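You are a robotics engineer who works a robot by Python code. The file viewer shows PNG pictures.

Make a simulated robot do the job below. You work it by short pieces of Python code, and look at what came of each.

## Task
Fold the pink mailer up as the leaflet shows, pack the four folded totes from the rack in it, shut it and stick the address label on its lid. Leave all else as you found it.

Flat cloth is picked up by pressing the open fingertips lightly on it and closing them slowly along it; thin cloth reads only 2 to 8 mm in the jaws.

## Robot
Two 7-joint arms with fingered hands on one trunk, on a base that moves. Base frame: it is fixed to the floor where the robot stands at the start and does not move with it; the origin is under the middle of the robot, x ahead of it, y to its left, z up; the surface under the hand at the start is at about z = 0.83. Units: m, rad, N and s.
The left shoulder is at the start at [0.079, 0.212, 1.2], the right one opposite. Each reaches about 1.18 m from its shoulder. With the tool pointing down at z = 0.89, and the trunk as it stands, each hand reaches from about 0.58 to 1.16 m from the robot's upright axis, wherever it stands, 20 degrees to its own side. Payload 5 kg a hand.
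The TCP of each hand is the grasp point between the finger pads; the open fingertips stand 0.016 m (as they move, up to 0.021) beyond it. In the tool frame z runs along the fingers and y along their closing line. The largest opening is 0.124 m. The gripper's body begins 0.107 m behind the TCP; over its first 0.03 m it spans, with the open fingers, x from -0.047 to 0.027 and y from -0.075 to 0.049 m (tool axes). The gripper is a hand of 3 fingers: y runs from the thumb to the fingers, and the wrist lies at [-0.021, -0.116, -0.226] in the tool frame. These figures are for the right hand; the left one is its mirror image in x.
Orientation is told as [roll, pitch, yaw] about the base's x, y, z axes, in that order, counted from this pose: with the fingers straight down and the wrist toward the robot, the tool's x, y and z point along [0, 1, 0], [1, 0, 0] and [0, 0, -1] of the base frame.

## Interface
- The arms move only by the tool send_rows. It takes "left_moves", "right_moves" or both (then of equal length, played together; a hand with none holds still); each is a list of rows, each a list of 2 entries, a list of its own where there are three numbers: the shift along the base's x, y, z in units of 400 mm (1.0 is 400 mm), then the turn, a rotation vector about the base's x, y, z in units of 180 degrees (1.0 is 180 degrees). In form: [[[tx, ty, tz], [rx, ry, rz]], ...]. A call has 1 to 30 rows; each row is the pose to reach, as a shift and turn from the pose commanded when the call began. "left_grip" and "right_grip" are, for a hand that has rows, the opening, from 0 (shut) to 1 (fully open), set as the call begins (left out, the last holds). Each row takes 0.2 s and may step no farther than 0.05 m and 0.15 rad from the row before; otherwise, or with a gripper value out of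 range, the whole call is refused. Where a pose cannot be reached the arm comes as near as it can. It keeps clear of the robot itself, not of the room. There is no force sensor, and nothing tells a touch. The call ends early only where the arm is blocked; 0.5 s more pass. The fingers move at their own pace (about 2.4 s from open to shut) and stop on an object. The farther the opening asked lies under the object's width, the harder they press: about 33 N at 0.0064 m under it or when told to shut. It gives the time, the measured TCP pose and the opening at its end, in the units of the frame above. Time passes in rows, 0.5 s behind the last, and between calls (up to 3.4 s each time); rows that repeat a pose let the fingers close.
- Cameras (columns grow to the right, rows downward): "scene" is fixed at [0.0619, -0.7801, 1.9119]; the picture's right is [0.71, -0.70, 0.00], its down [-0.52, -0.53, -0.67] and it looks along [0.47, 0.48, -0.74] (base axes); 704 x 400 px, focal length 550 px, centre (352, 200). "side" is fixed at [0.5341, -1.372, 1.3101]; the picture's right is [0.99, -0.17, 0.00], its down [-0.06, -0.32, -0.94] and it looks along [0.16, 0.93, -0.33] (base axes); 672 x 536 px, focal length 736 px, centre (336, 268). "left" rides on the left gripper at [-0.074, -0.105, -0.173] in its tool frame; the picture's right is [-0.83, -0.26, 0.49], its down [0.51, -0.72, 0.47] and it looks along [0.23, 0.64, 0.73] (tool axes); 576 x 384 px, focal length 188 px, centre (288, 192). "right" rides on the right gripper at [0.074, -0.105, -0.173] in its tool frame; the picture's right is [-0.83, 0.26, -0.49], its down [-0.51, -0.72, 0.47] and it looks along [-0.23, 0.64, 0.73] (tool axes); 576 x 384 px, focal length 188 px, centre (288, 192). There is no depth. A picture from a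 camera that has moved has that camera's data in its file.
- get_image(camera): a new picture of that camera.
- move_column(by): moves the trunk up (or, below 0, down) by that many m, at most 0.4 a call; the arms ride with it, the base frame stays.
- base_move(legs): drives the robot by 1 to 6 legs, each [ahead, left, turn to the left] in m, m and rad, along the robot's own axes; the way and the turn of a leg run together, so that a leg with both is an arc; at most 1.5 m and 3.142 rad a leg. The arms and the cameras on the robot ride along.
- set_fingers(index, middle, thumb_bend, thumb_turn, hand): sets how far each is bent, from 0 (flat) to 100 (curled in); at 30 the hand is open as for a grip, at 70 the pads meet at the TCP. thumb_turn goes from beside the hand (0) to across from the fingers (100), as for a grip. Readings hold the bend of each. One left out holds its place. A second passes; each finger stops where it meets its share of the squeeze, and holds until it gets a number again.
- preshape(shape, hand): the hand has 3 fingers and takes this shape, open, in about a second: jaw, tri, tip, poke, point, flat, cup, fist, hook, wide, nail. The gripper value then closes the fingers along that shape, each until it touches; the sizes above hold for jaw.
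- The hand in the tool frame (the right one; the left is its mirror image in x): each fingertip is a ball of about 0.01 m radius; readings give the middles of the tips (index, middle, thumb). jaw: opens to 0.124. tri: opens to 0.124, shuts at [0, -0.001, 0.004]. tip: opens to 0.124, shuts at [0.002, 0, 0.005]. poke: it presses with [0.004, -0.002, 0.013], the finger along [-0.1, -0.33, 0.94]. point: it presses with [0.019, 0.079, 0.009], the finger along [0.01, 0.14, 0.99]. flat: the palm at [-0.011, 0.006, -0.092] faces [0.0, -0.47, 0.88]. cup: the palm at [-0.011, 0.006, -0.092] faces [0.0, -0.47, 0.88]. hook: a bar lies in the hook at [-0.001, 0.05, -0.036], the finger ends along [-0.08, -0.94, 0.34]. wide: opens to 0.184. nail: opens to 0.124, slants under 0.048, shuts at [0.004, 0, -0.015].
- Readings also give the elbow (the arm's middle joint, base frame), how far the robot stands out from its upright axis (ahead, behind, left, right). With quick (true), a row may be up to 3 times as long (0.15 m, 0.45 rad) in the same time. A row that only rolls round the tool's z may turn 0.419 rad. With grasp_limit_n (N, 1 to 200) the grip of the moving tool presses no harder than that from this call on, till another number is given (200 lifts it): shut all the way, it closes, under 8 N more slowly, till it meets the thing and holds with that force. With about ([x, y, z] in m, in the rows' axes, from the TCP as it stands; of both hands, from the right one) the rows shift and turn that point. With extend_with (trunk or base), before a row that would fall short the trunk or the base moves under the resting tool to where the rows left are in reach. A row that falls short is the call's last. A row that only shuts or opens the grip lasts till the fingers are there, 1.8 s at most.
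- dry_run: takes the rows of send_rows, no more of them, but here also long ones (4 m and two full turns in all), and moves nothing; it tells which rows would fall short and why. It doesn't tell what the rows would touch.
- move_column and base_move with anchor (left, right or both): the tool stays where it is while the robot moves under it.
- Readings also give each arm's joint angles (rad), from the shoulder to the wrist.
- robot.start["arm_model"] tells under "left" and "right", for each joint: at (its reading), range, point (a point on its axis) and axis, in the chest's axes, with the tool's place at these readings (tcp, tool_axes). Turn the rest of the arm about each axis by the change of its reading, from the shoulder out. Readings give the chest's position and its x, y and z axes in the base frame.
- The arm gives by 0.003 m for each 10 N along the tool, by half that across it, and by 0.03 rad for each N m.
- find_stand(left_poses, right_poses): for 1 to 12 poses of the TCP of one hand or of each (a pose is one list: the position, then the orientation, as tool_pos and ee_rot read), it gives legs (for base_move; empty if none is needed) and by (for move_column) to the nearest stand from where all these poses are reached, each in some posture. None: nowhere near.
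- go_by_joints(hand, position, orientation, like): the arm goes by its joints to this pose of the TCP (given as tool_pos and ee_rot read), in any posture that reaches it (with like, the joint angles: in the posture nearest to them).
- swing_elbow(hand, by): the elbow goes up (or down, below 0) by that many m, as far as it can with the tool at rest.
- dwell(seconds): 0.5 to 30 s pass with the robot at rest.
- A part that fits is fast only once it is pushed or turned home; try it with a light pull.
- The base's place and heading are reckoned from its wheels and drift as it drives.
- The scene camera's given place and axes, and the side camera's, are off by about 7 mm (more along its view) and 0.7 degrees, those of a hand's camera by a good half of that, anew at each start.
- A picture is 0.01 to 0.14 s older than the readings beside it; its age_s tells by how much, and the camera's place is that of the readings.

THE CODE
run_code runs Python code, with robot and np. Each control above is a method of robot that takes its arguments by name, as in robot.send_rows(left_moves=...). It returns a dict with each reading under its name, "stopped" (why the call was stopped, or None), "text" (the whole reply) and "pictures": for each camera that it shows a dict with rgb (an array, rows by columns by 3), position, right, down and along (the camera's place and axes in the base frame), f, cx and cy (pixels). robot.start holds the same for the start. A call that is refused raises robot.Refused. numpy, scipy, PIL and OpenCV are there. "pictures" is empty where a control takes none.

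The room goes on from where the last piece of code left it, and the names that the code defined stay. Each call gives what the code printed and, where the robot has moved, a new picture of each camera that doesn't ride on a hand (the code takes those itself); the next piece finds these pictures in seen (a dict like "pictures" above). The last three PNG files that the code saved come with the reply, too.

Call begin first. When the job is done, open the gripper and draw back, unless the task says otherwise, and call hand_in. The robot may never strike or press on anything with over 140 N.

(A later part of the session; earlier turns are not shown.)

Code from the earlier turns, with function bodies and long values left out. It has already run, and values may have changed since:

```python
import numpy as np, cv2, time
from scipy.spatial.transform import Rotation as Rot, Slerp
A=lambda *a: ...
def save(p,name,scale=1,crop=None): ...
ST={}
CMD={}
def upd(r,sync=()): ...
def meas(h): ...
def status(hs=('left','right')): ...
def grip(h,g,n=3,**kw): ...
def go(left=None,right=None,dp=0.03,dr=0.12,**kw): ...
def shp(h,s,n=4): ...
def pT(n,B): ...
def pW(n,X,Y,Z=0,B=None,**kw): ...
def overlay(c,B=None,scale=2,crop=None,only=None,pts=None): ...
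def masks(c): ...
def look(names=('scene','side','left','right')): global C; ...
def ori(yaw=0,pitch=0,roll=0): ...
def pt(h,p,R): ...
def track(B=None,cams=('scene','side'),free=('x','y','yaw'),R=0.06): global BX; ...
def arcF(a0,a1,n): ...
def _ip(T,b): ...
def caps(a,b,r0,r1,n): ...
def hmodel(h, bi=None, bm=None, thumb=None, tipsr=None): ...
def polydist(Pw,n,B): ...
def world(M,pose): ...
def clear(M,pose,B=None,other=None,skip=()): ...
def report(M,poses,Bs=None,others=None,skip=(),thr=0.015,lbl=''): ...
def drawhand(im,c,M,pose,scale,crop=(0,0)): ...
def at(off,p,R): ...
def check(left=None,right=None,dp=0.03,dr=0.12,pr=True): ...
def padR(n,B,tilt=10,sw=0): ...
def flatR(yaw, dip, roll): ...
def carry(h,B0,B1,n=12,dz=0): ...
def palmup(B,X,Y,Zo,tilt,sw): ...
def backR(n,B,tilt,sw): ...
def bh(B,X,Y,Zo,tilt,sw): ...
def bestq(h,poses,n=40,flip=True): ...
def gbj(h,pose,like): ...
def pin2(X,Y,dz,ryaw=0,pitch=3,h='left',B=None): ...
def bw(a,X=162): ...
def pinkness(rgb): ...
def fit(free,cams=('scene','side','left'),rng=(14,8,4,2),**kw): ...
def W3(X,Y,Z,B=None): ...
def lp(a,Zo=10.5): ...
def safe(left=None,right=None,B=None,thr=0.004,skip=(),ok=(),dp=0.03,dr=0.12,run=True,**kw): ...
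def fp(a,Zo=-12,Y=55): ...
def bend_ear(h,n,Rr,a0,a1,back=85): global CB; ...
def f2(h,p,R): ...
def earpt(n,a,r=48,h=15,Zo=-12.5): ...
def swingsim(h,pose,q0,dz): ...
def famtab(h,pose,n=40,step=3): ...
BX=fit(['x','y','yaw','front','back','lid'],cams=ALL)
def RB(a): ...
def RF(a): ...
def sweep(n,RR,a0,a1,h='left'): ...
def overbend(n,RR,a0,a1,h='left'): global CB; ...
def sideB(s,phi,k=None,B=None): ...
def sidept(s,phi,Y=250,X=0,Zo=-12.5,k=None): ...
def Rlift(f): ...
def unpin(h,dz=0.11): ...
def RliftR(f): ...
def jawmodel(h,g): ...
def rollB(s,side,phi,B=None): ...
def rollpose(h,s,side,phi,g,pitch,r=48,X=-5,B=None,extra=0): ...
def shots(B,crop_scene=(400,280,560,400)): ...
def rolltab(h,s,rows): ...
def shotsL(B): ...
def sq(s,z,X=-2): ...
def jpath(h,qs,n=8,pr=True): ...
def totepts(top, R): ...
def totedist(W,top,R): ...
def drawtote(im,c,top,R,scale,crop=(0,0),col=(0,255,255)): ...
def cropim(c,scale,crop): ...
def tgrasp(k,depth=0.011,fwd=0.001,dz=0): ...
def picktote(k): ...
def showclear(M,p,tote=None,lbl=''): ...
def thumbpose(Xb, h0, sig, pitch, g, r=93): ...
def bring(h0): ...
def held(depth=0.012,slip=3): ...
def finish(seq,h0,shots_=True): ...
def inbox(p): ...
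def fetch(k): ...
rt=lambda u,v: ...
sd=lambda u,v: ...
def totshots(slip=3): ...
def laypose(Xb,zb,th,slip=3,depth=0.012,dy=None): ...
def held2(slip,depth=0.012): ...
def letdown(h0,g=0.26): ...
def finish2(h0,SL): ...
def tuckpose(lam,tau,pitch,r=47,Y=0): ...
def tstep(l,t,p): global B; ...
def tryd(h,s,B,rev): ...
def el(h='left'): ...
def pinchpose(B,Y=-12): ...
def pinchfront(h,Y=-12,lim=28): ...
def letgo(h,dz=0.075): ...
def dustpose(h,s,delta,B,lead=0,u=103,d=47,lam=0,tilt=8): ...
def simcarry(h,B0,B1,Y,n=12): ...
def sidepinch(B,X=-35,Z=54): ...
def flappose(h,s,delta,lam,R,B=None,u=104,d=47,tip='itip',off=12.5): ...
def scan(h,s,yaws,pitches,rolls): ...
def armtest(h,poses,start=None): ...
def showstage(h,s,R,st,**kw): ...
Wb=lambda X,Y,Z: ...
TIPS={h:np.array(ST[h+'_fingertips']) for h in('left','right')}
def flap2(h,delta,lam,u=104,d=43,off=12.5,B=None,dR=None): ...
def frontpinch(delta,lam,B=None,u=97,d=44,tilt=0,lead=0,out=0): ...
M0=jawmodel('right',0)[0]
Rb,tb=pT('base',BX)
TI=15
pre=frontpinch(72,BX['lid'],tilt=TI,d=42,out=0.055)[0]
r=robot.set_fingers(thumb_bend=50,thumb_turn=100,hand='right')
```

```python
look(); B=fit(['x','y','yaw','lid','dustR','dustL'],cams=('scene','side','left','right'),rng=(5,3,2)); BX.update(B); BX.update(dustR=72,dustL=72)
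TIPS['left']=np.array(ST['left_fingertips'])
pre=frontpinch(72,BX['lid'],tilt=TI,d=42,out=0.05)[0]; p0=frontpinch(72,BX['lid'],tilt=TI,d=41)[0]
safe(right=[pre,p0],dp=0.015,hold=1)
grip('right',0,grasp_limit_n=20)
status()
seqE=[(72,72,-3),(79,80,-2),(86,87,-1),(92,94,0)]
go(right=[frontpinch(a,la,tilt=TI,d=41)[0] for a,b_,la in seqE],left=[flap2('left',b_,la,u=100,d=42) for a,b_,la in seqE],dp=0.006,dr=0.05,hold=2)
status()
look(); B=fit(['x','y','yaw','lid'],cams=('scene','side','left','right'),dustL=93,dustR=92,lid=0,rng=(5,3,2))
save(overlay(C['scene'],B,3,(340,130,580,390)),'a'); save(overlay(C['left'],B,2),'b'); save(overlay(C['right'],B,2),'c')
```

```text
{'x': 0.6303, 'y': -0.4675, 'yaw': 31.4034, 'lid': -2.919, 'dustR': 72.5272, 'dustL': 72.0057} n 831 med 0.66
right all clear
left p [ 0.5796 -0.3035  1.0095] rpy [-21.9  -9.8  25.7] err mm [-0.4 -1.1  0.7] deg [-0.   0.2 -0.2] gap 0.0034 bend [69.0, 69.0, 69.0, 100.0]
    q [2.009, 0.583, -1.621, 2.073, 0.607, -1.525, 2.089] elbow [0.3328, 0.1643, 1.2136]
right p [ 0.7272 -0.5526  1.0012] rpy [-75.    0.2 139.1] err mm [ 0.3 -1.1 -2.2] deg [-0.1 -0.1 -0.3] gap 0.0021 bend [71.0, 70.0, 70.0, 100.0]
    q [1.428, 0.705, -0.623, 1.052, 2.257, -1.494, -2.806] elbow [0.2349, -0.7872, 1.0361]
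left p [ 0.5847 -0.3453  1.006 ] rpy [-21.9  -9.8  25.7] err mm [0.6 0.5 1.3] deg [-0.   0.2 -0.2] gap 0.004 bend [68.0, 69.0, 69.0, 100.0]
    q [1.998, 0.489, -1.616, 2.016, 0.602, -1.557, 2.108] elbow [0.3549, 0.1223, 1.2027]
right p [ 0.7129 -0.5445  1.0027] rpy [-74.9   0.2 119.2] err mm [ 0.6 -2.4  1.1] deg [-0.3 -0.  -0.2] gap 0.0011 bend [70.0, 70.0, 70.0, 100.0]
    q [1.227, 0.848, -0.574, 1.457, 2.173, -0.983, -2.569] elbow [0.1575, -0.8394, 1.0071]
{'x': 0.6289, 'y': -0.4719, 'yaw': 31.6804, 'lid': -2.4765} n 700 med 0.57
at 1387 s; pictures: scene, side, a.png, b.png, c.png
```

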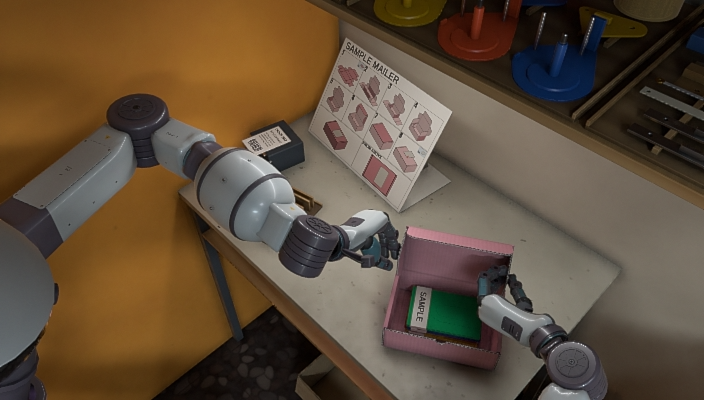

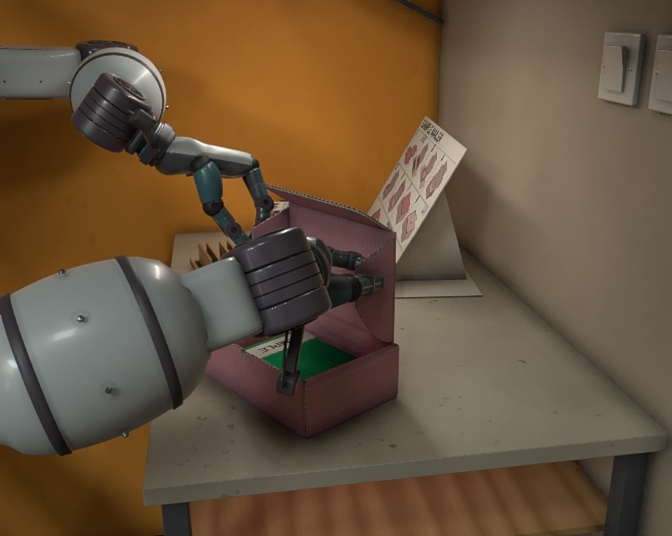

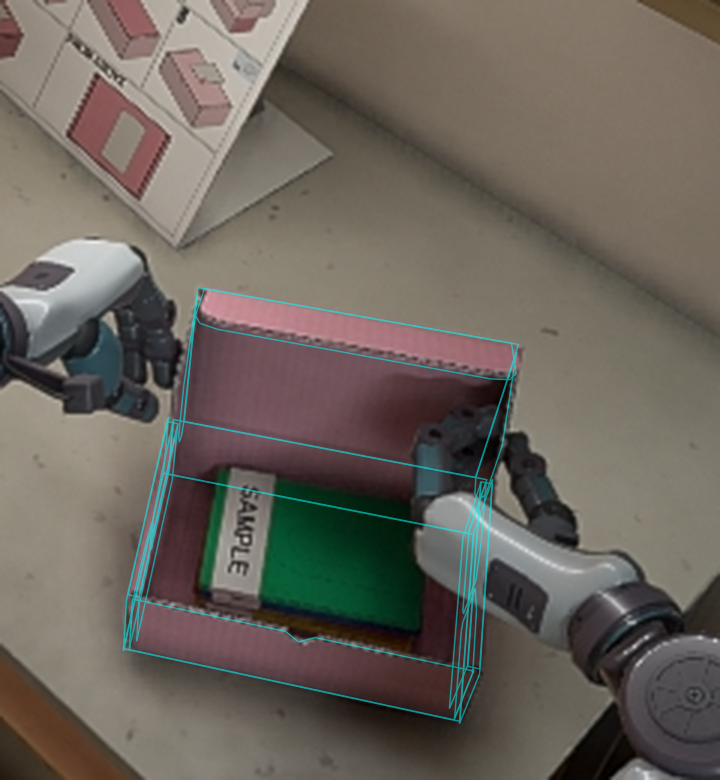

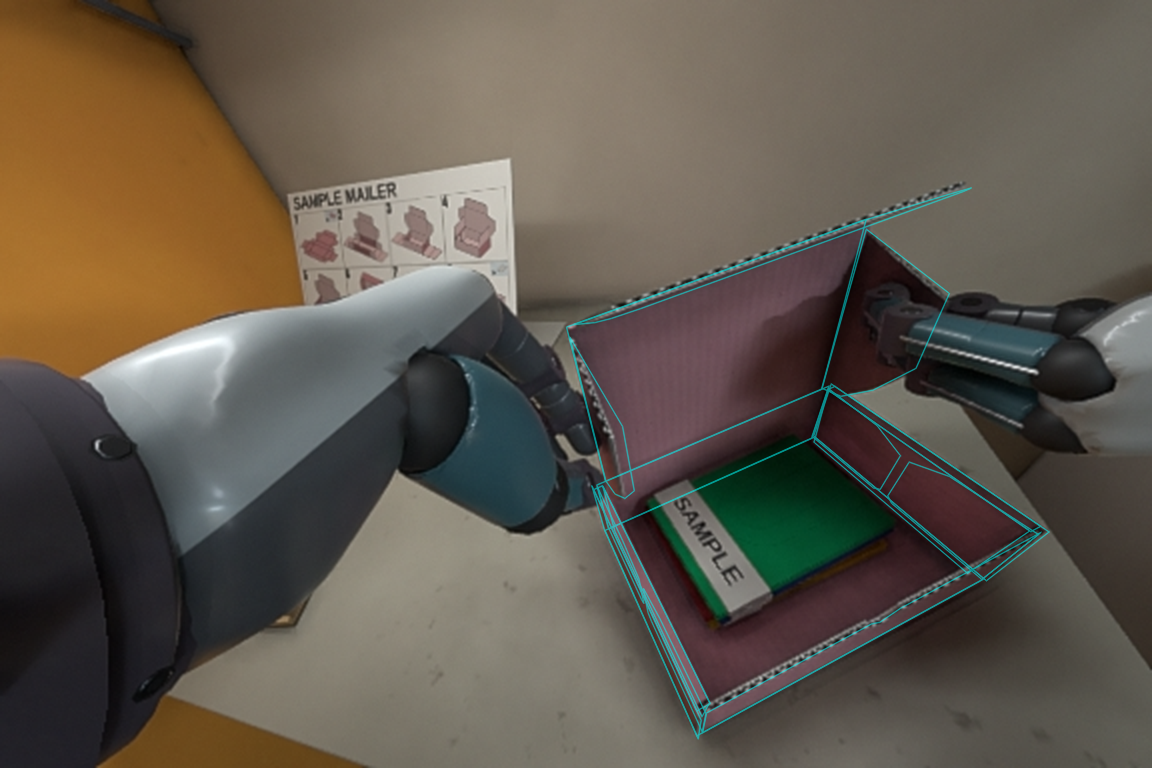

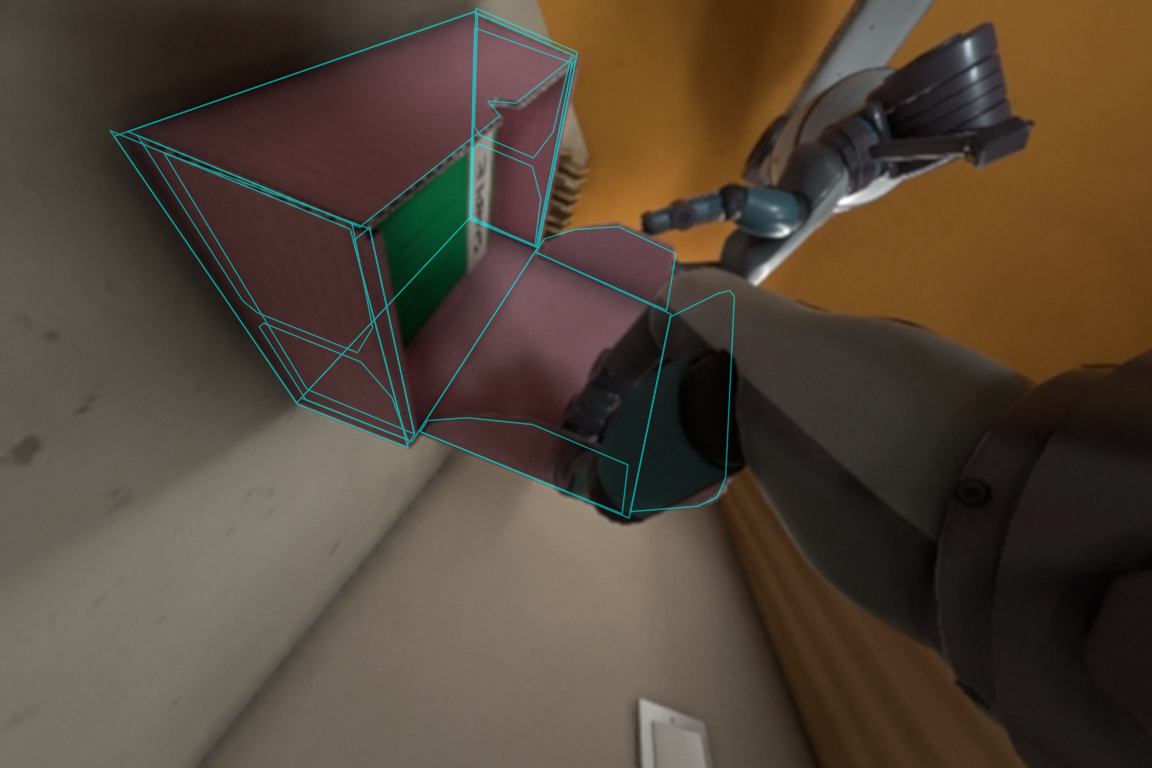

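```python
BX.update(B); Rb,tb=pT('base',BX)
def arc(h,off,dlams,B=None,shift=(0,0,0),base=None):
    B=B or BX; Rb,tb=pT('base',B); p,R=base or CMD[h]; c=p+R@off+Rb@A(*shift)/1000
    h0=pW('lid',150,0,0,B); ax=-Rb[:,1]
    return [at(off,h0+Rot.from_rotvec(np.radians(a)*ax).apply(c-h0),R) for a in dlams]
OFFR=A(-0.002,0,0.004); OFFL=TIPS['left'][0]
go(left=arc('left',OFFL,[0],shift=(0,-4,0)),dp=0.004,hold=1)
baseL,baseR=CMD['left'],CMD['right']; B_E=dict(BX)
dl=[3,6,10,14]
print(inbox(arc('right',OFFR,[14])[0][0]))
go(left=arc('left',OFFL,dl),right=arc('right',OFFR,dl),dp=0.005,hold=2)
status()
look(); B=fit(['x','y','yaw','lid'],cams=('scene','side','left','right'),dustL=93,dustR=92,lid=10)
save(overlay(C['scene'],B,3,(340,130,580,390)),'a'); save(overlay(C['left'],B,2),'b'); save(overlay(C['right'],B,2),'c')
```

```text
[  11.8 -103.6  157.5]
left p [ 0.5653 -0.3629  0.9927] rpy [-22.1  -9.9  25.7] err mm [-1.3 -1.6  0.4] deg [-0.1  0.1 -0.2] gap 0.0037 bend [69.0, 69.0, 69.0, 100.0]
    q [1.99, 0.454, -1.639, 2.033, 0.586, -1.588, 2.155] elbow [0.3554, 0.1063, 1.1992]
right p [ 0.6937 -0.554   0.9908] rpy [-75.3   0.2 119.2] err mm [ 0.4 -0.1  1.3] deg [-0.1 -0.4 -0.2] gap 0.0011 bend [70.0, 71.0, 70.0, 100.0]
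    q [1.159, 0.878, -0.538, 1.496, 2.196, -0.977, -2.601] elbow [0.1351, -0.8512, 1.0021]
{'x': 0.6275, 'y': -0.4732, 'yaw': 31.1677, 'lid': 10.5622} n 802 med 0.63
at 1389 s; pictures: scene, side, a.png, b.png, c.png
```

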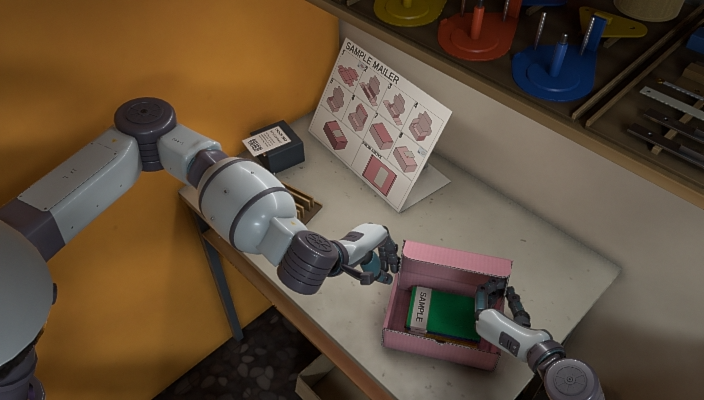

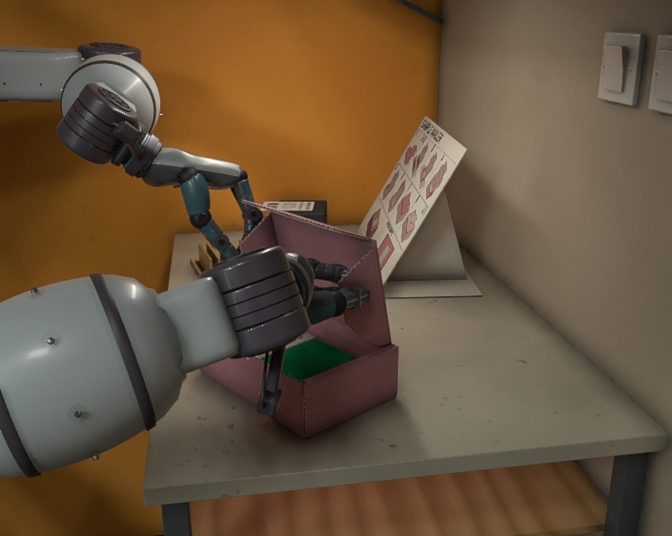

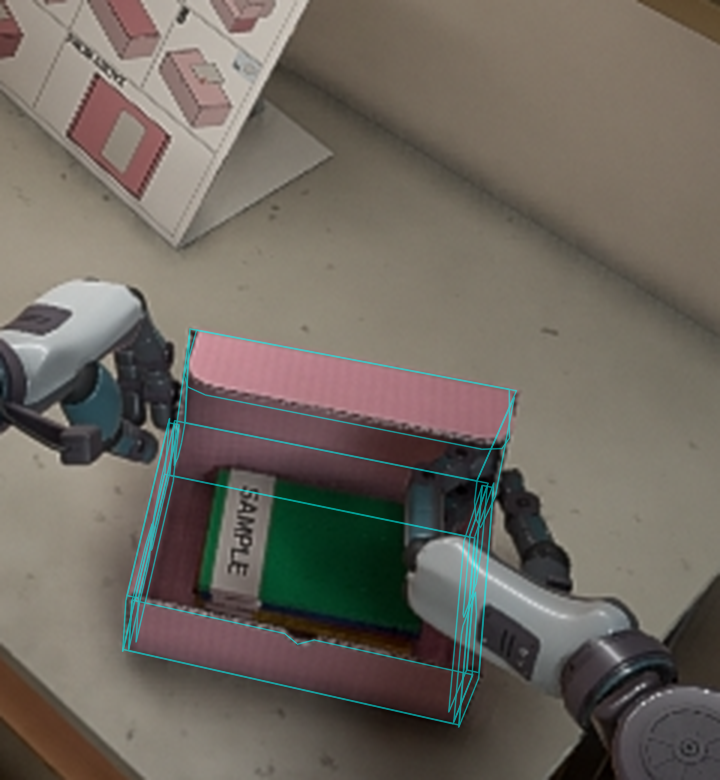

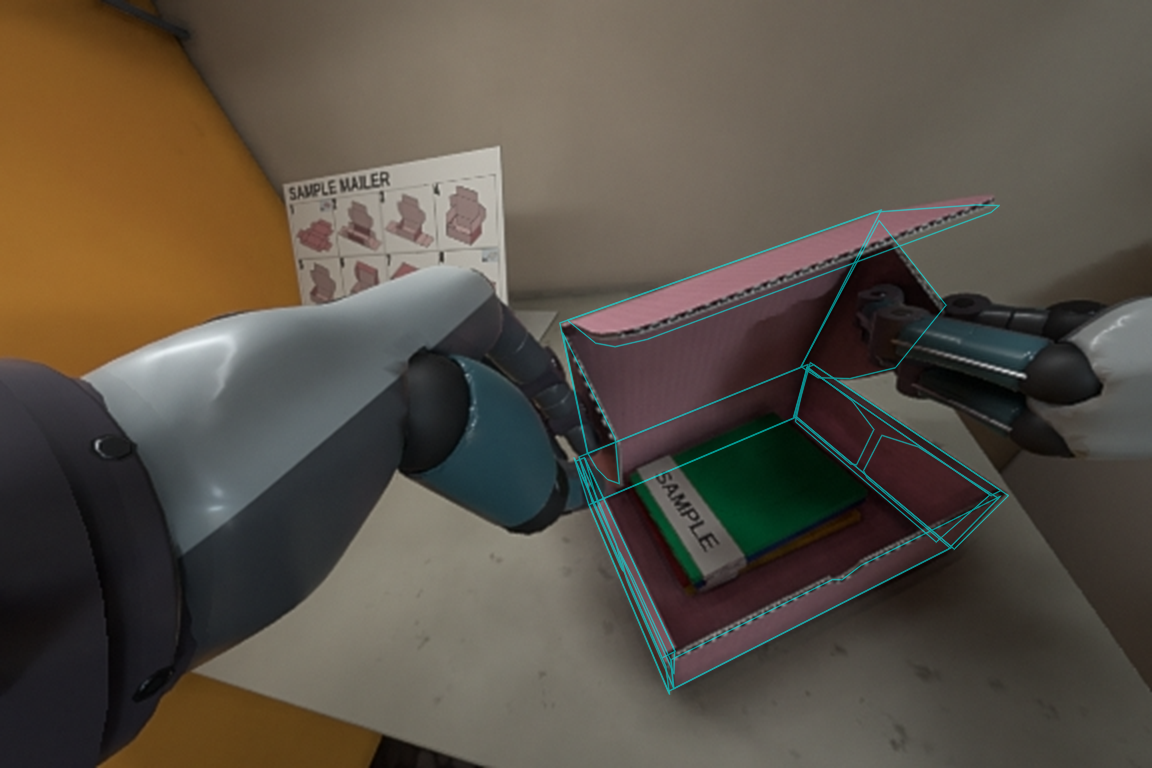

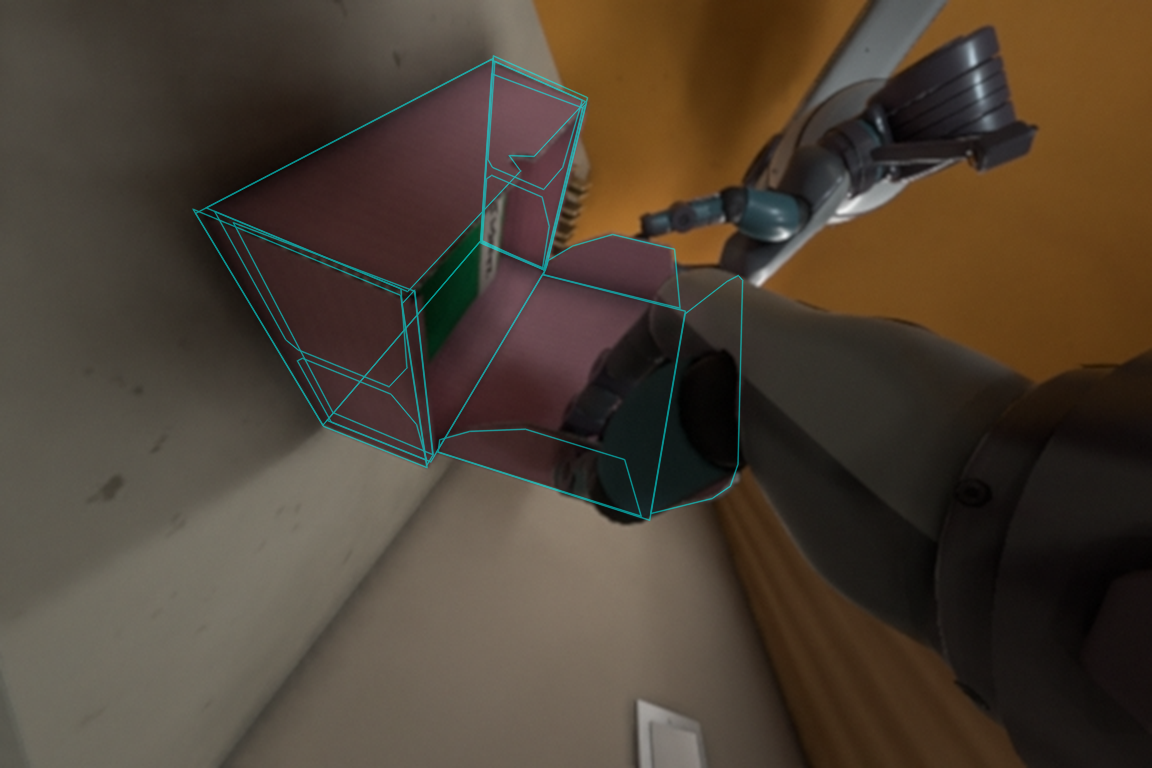

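```python
BX.update(tuck=59.5)
dl=[17,20,23,26,29]
go(left=arc('left',OFFL,dl,B=B_E,base=baseL),right=arc('right',OFFR,dl,B=B_E,base=baseR),dp=0.005,hold=2)
status()
look(); B=fit(['x','y','yaw','lid'],cams=('scene','side','left','right'),dustL=93,dustR=92,lid=24)
save(overlay(C['scene'],B,3,(340,130,580,390)),'a'); save(overlay(C['left'],B,2),'b'); save(overlay(C['right'],B,2),'c')
```

```text
left p [ 0.5492 -0.3719  0.9738] rpy [-22.   -9.7  25.7] err mm [0.1 0.2 0.4] deg [-0.1  0.2 -0.2] gap 0.0047 bend [70.0, 69.0, 69.0, 100.0]
    q [1.967, 0.433, -1.658, 2.054, 0.557, -1.614, 2.192] elbow [0.3594, 0.0977, 1.1859]
right p [ 0.6773 -0.5658  0.9741] rpy [-75.3   0.2 119.2] err mm [ 0.9 -1.5  3.1] deg [-0.  -0.3 -0.2] gap 0.0011 bend [70.0, 71.0, 70.0, 100.0]
    q [1.107, 0.909, -0.522, 1.522, 2.229, -0.967, -2.635] elbow [0.1167, -0.8564, 1.0003]
{'x': 0.6273, 'y': -0.4737, 'yaw': 30.9823, 'lid': 24.2485} n 754 med 0.52
at 1392 s; pictures: scene, side, a.png, b.png, c.png
```

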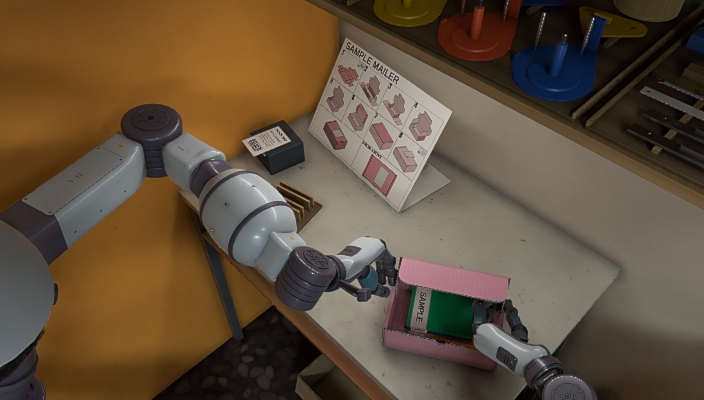

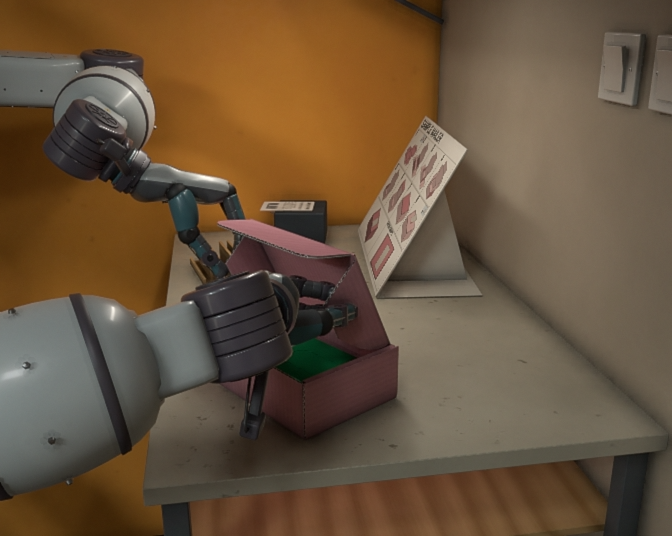

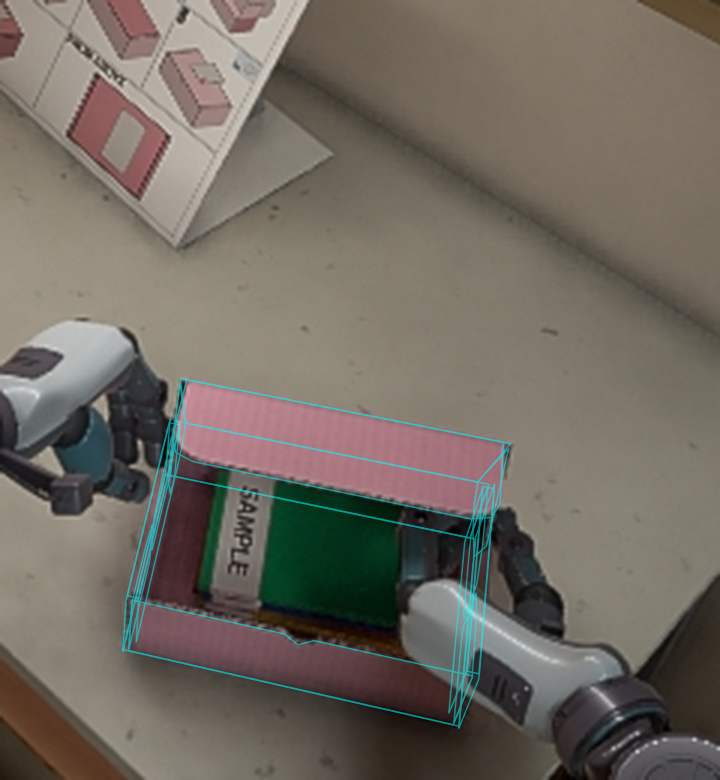

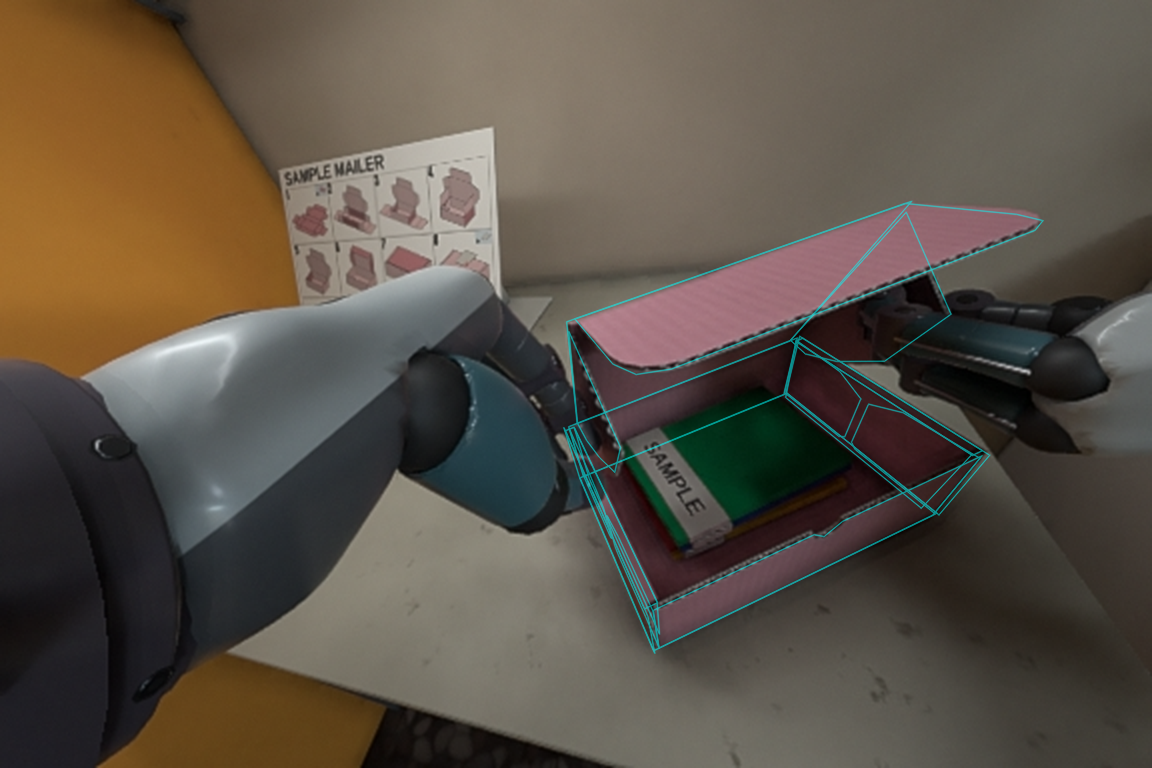

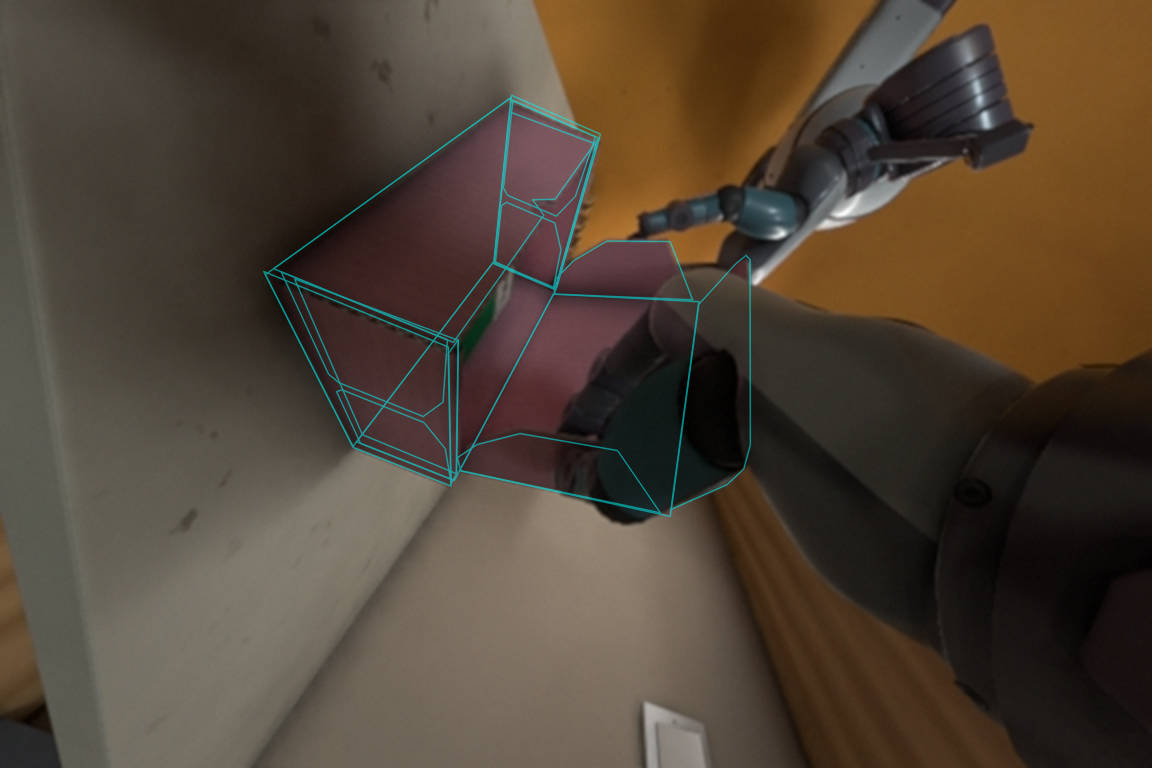

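```python
dl=[32,35,38,41,44,47]
pr=arc('right',OFFR,dl,B=B_E,base=baseR); pl=arc('left',OFFL,dl,B=B_E,base=baseL)
def retilt(pz,off,deg):
    p,R=pz; c=p+R@off; R2=Rot.from_rotvec(np.radians(deg)*pT('base',BX)[0][:,1]).as_matrix()@R; return at(off,c,R2)
pr=[retilt(pz,OFFR,-t) for pz,t in zip(pr,[0,1,2,4,6,8])]
for a,pz,pz2 in zip(dl,pr,pl):
    b=dict(B,lid=a-4.5)
    print(a,np.degrees(np.arcsin(-pz[1][2,2])).round(1),{k:(round(v[0]*1000),str(v[1])) for k,v in clear(M0,pz,b).items() if v[0]<0.022 and k!='dustR'},{k:(round(v[0]*1000),str(v[1])) for k,v in clear(hmodel('left'),pz2,b).items() if v[0]<0.015 and k!='dustL'})
check(left=pl,right=pr)
```

```text
32 15.0 {} {'lid': (10, 'i1')}
35 14.0 {} {'lid': (10, 'i1')}
38 13.0 {} {'lid': (10, 'i1')}
41 11.0 {} {'lid': (9, 'i2')}
44 9.0 {} {'lid': (9, 'i2')}
47 7.0 {'front': (20, 'i1'), 'stripR': (22, 'itip')} {'lid': (9, 'i2')}
left maxerr 0.0001 qend [ 1.93  0.41 -1.69  2.06  0.51 -1.63  2.24] margin [1.01 0.81 0.87 0.45 2.32 0.37 0.76] 
   elbow min [0.36 0.09 1.17] max [0.36 0.1  1.19] wrist end [ 0.35 -0.35  1.12] rack 0.166 table 0.220 shelf 0.257
right maxerr 0.0002 qend [ 0.96  0.86 -0.42  1.51  2.32 -0.97 -2.86] margin [1.87 1.27 2.04 0.99 0.54 1.04 0.14] 
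   elbow min [ 0.09 -0.86  0.96] max [ 0.11 -0.85  1.  ] wrist end [ 0.53 -0.78  0.99] rack 0.623 table 0.105 shelf 0.287
   counter 0.139
at 1392 s; pictures: none, as the robot has not moved
```

```python
go(left=pl,right=pr,dp=0.005,hold=2)
status()
look(); B=fit(['x','y','yaw','lid','tuck'],cams=('scene','side','left','right'),dustL=92,dustR=92,lid=41)
save(overlay(C['scene'],B,3,(340,130,580,390)),'a'); save(overlay(C['left'],B,2),'b'); save(overlay(C['right'],B,2),'c')
```

```text
left p [ 0.5342 -0.3831  0.9446] rpy [-22.   -9.7  25.7] err mm [-0.2 -1.9  0. ] deg [-0.1  0.2 -0.2] gap 0.0047 bend [70.0, 69.0, 69.0, 100.0]
    q [1.927, 0.41, -1.688, 2.059, 0.508, -1.63, 2.231] elbow [0.3639, 0.0885, 1.1705]
right p [ 0.6624 -0.574   0.9446] rpy [-83.3  -0.1 119.2] err mm [ 0.  -1.   2.2] deg [-0.1 -0.4 -0.3] gap 0.0 bend [70.0, 70.0, 70.0, 100.0]
    q [0.941, 0.833, -0.353, 1.51, 2.262, -0.998, -2.829] elbow [0.0883, -0.8395, 0.9484]
{'x': 0.6283, 'y': -0.4741, 'yaw': 31.1593, 'lid': 42.722, 'tuck': 58.3618} n 719 med 0.62
at 1395 s; pictures: scene, side, a.png, b.png, c.png
```

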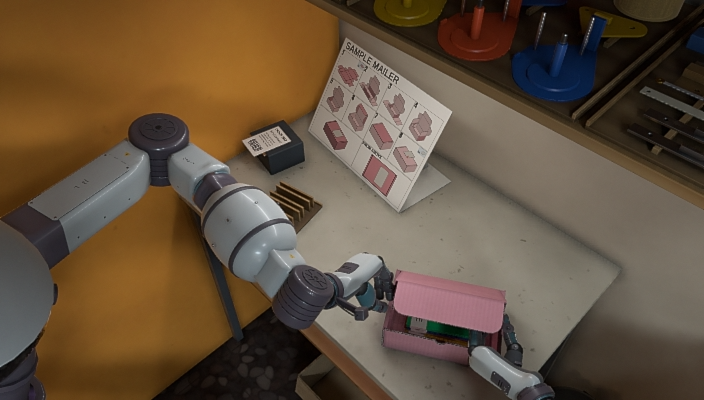

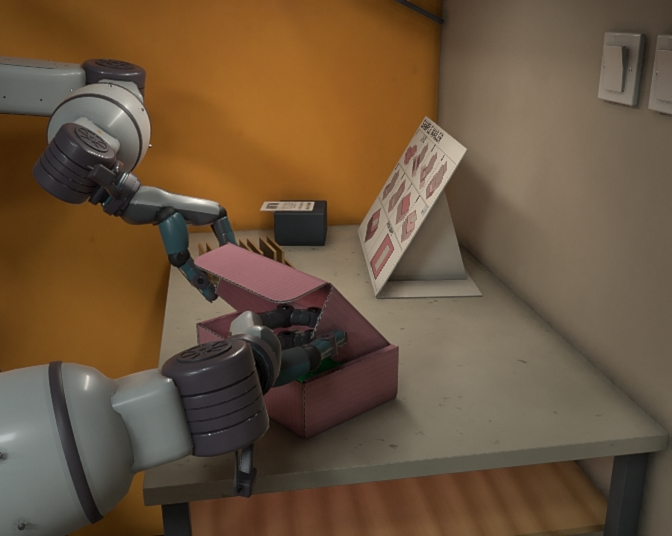

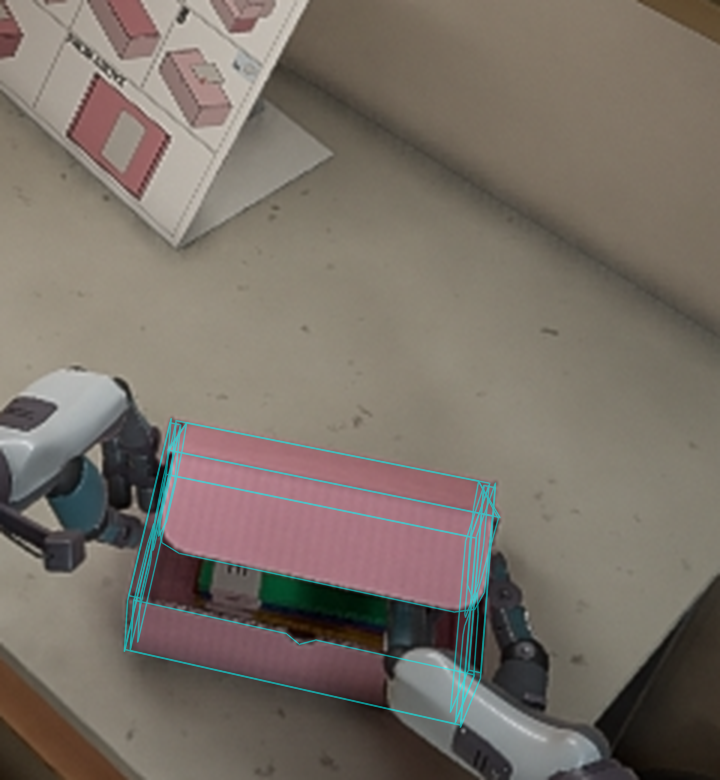

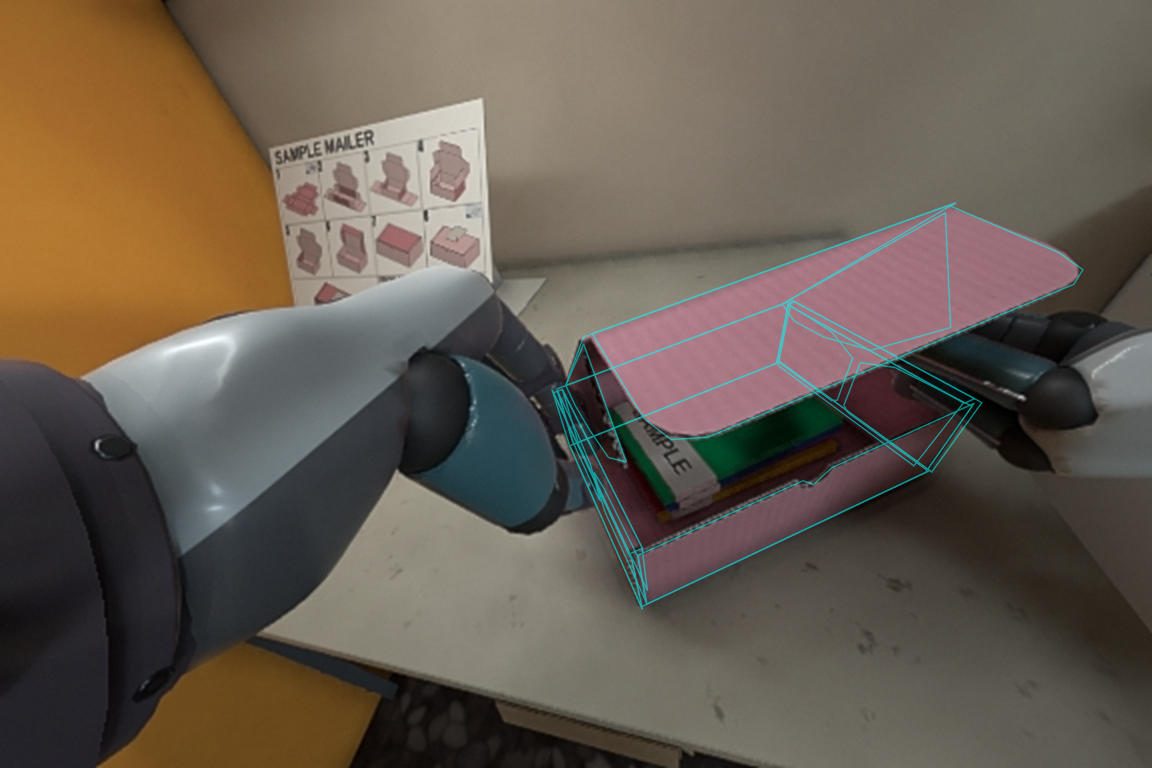

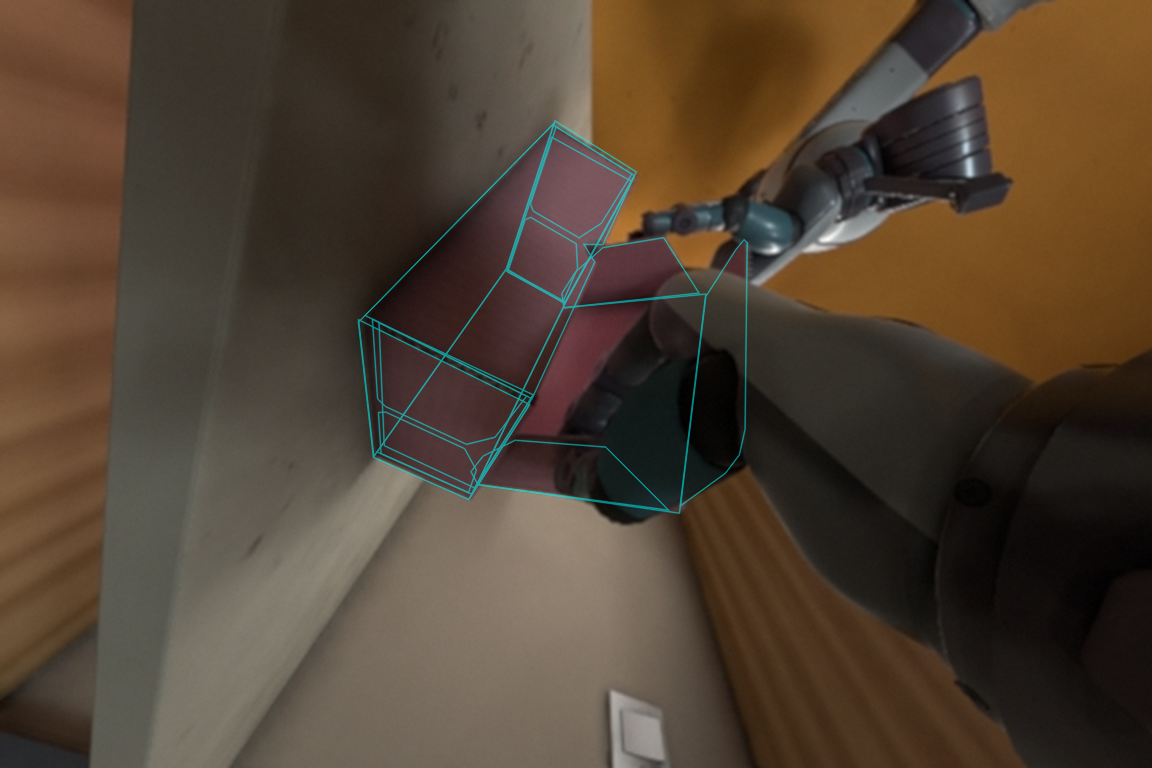

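```python
BX.update(B); BX.update(dustL=90,dustR=92); Rb,tb=pT('base',BX)
RH=ori(BX['yaw']-25,0,-12)
def tucktouch(h,R,lam,tau,r,Y,off=12.5,tip=0,B=None):
    b=dict(B or BX,lid=lam,tuck=tau); return at(np.array(ST[h+'_fingertips'])[tip],pW('tuck',299+r,Y,-off,b),R),b
hold,b=tucktouch('left',RH,BX['lid'],BX['tuck'],16,70)
print({k:(round(v[0]*1000),str(v[1])) for k,v in clear(hmodel('left'),hold,b,(hmodel('right'),meas('right'))).items() if v[0]<0.06})
p,R=hold; Rf,tf=pT('tuck',b); print([(Rf.T@(p+R@t-tf)*1000).round(1) for t in np.array(ST['left_fingertips'])])
pL,RLc=CMD['left']
wl=[(pL+Rb@A(0,0.022,0.005),RLc),(pL+Rb@A(0,0.022,0.11),RLc),(hold[0]+A(0,0,0.025),RH)]
safe(left=wl,run=False)
```

```text
{'lid': (-2, 'm3'), 'tuck': (-7, 'mtip'), 'dustL': (10, 'mtip')}
[array([315. ,  70. , -12.5]), array([307. ,  92.7,  -5. ]), array([334.5,  88.1, -14.1])]
left dustL 10(itip@0)
left maxerr 0.0000 qend [ 2.09  0.37 -1.53  1.91  0.95 -1.48  1.74] margin [0.88 0.77 0.88 0.37 1.91 0.3  0.76] 
   elbow min [0.36 0.07 1.17] max [0.37 0.11 1.25] wrist end [ 0.42 -0.37  1.27] rack 0.172 table 0.228 shelf 0.161
at 1395 s; pictures: none, as the robot has not moved
```

```python
RH=ori(BX['yaw']-15,8,0)
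hold,b=tucktouch('left',RH,BX['lid'],BX['tuck'],16,58)
p,R=hold; Rf,tf=pT('tuck',b); print([(Rf.T@(p+R@t-tf)*1000).round(1) for t in np.array(ST['left_fingertips'])])
print({k:(round(v[0]*1000),str(v[1])) for k,v in clear(hmodel('left'),hold,b,(hmodel('right'),meas('right'))).items() if v[0]<0.06})
wl=[(pL+Rb@A(0,0.022,0.005),RLc),(pL+Rb@A(0,0.022,0.11),RLc),(hold[0]+A(0,0,0.025),RH)]
safe(left=wl,dp=0.02,hold=1)
status()
look(); B=fit(['x','y','yaw','lid','tuck'],cams=('scene','side','left','right'))
save(overlay(C['side'],B,3,(150,170,450,450)),'a'); save(overlay(C['left'],B,2),'b')
```

```text
[array([315. ,  58. , -12.5]), array([309.9,  82.7, -11.1]), array([336.1,  72.6, -19.8])]
{'lid': (3, 'm3'), 'tuck': (-1, 'mtip'), 'dustL': (22, 'mtip')}
left dustL 10(itip@0)
left p [ 0.5469 -0.4423  1.0531] rpy [-0.2  8.4 16. ] err mm [-1.5 -1.  -1.3] deg [-0.3  0.3 -0.1] gap 0.0042 bend [69.0, 69.0, 69.0, 100.0]
    q [2.112, 0.206, -1.506, 1.682, 1.136, -1.721, 1.709] elbow [0.3903, -0.005, 1.26]
right p [ 0.6632 -0.5737  0.9439] rpy [-83.1  -0.2 119.2] err mm [ 0.8 -0.7  1.5] deg [-0.1 -0.1 -0.2] gap 0.0005 bend [71.0, 70.0, 70.0, 100.0]
    q [0.941, 0.833, -0.354, 1.51, 2.26, -0.998, -2.829] elbow [0.0882, -0.8389, 0.9483]
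{'x': 0.6291, 'y': -0.4724, 'yaw': 30.9053, 'lid': 43.9767, 'tuck': 58.4877} n 729 med 0.57
at 1399 s; pictures: scene, side, a.png, b.png
```

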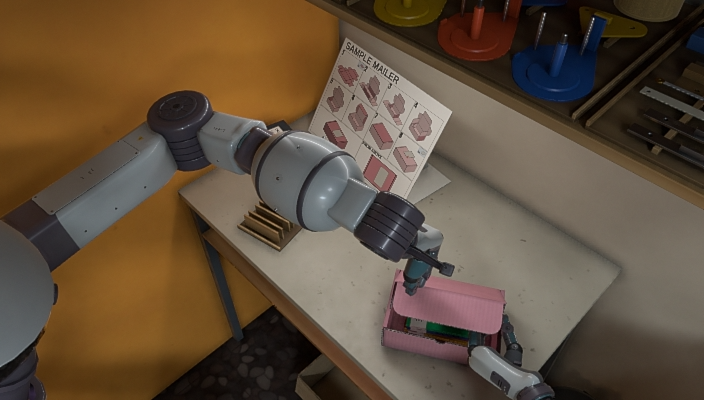

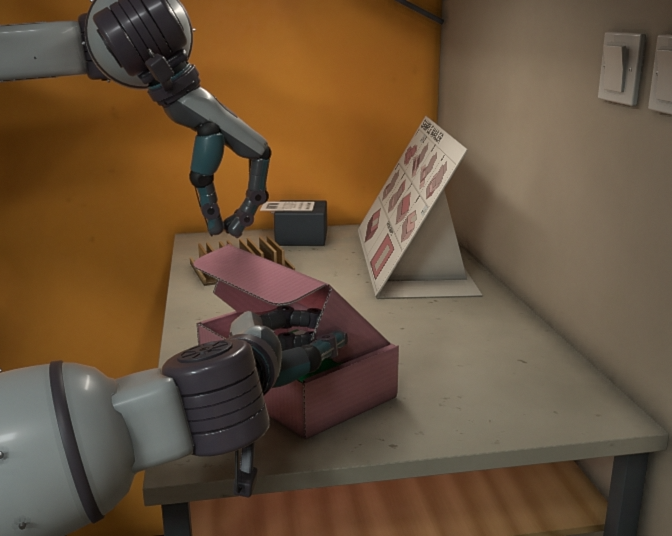

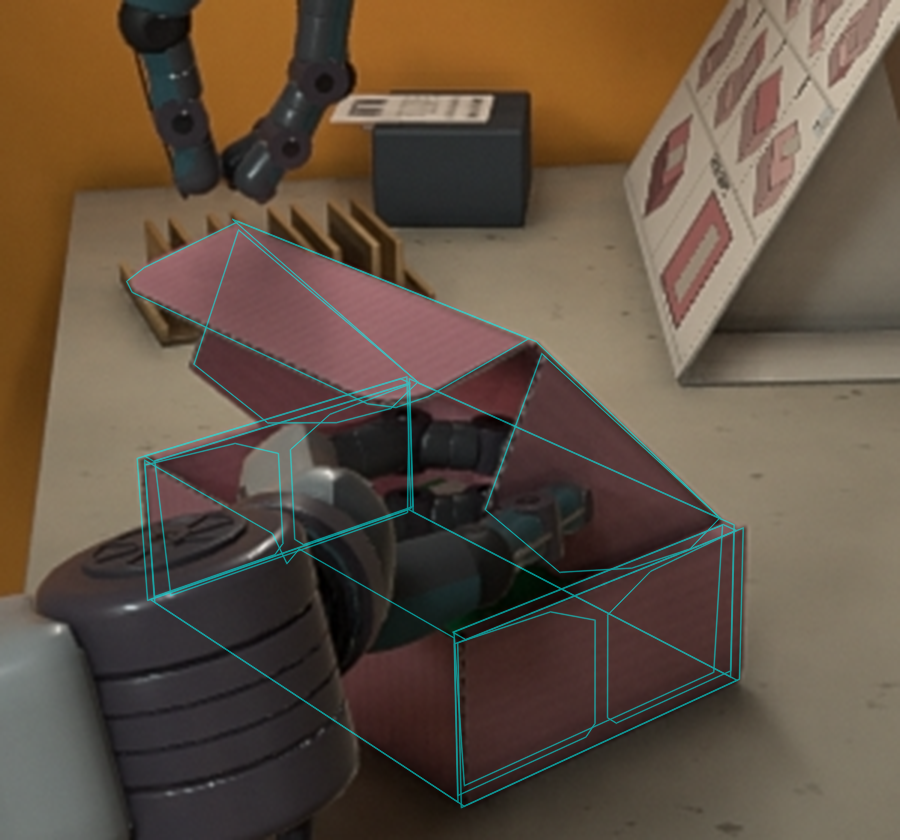

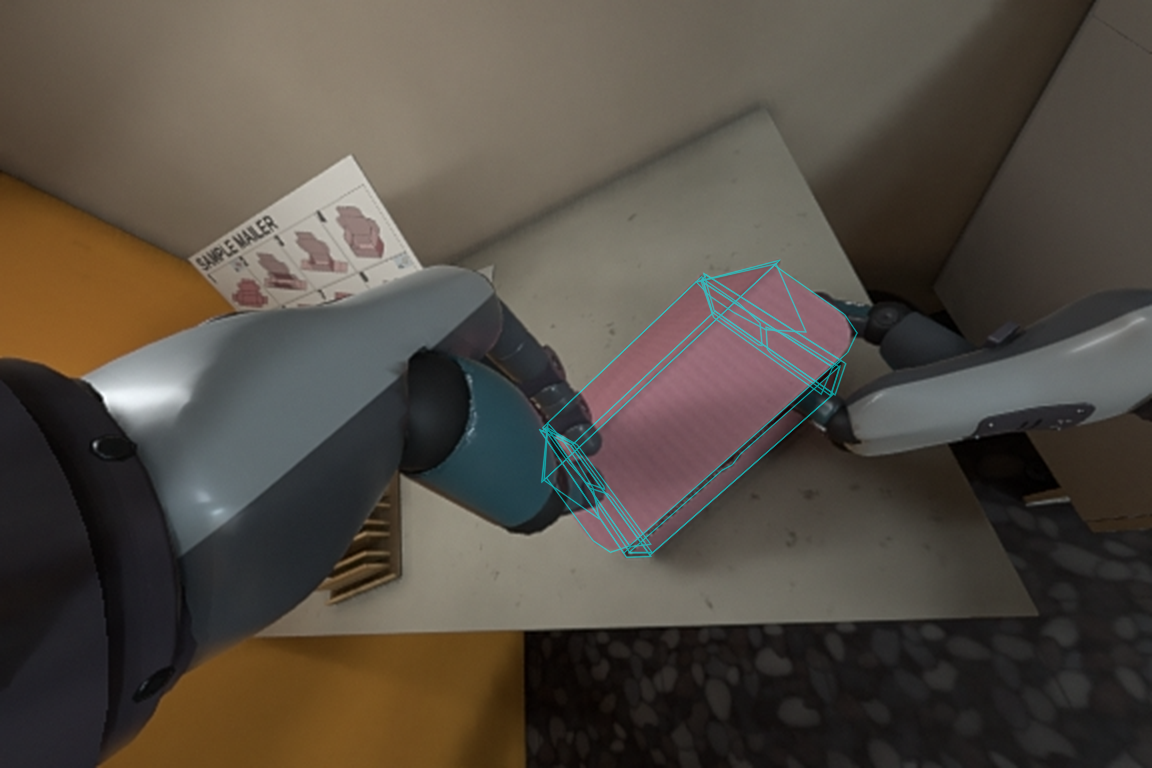

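```python
BX.update(B); Rb,tb=pT('base',BX)
hold,b=tucktouch('left',RH,BX['lid']+0.5,BX['tuck'],17,58)
go(left=[hold],dp=0.008,hold=1)
grip('right',0.15,grasp_limit_n=200)
p,R=CMD['right']
outp=[(p+Rb@A(-0.05,0,0.002),R),(p+Rb@A(-0.115,-0.01,0.005),R),(p+Rb@A(-0.135,-0.03,0.05),R)]
safe(right=outp,dp=0.015,hold=1)
status()
look(); B=fit(['x','y','yaw','lid','tuck'],cams=('scene','side','left','right'))
save(overlay(C['side'],B,3,(150,170,450,450)),'a'); save(overlay(C['left'],B,2),'b');save(overlay(C['right'],B,2),'c')
```

```text
right dustR 5(ttip@0)
left p [ 0.5478 -0.4436  1.0266] rpy [-0.2  8.2 16. ] err mm [ 0.9 -0.7 -0.3] deg [-0.3  0.1 -0.1] gap 0.0032 bend [68.0, 69.0, 69.0, 100.0]
    q [2.077, 0.204, -1.525, 1.688, 1.101, -1.703, 1.723] elbow [0.3893, -0.0053, 1.2459]
right p [ 0.5629 -0.6691  0.9904] rpy [-82.7  -0.1 119.2] err mm [ 0.9 -1.1 -2. ] deg [-0.3  0.2 -0.2] gap 0.02 bend [64.0, 64.0, 63.0, 100.0]
    q [0.639, 0.901, 0.058, 1.674, 2.253, -1.164, -2.728] elbow [-0.0058, -0.8659, 0.948]
{'x': 0.629, 'y': -0.4729, 'yaw': 31.1814, 'lid': 44.3855, 'tuck': 58.2657} n 795 med 0.51
at 1405 s; pictures: scene, side, a.png, b.png, c.png
```

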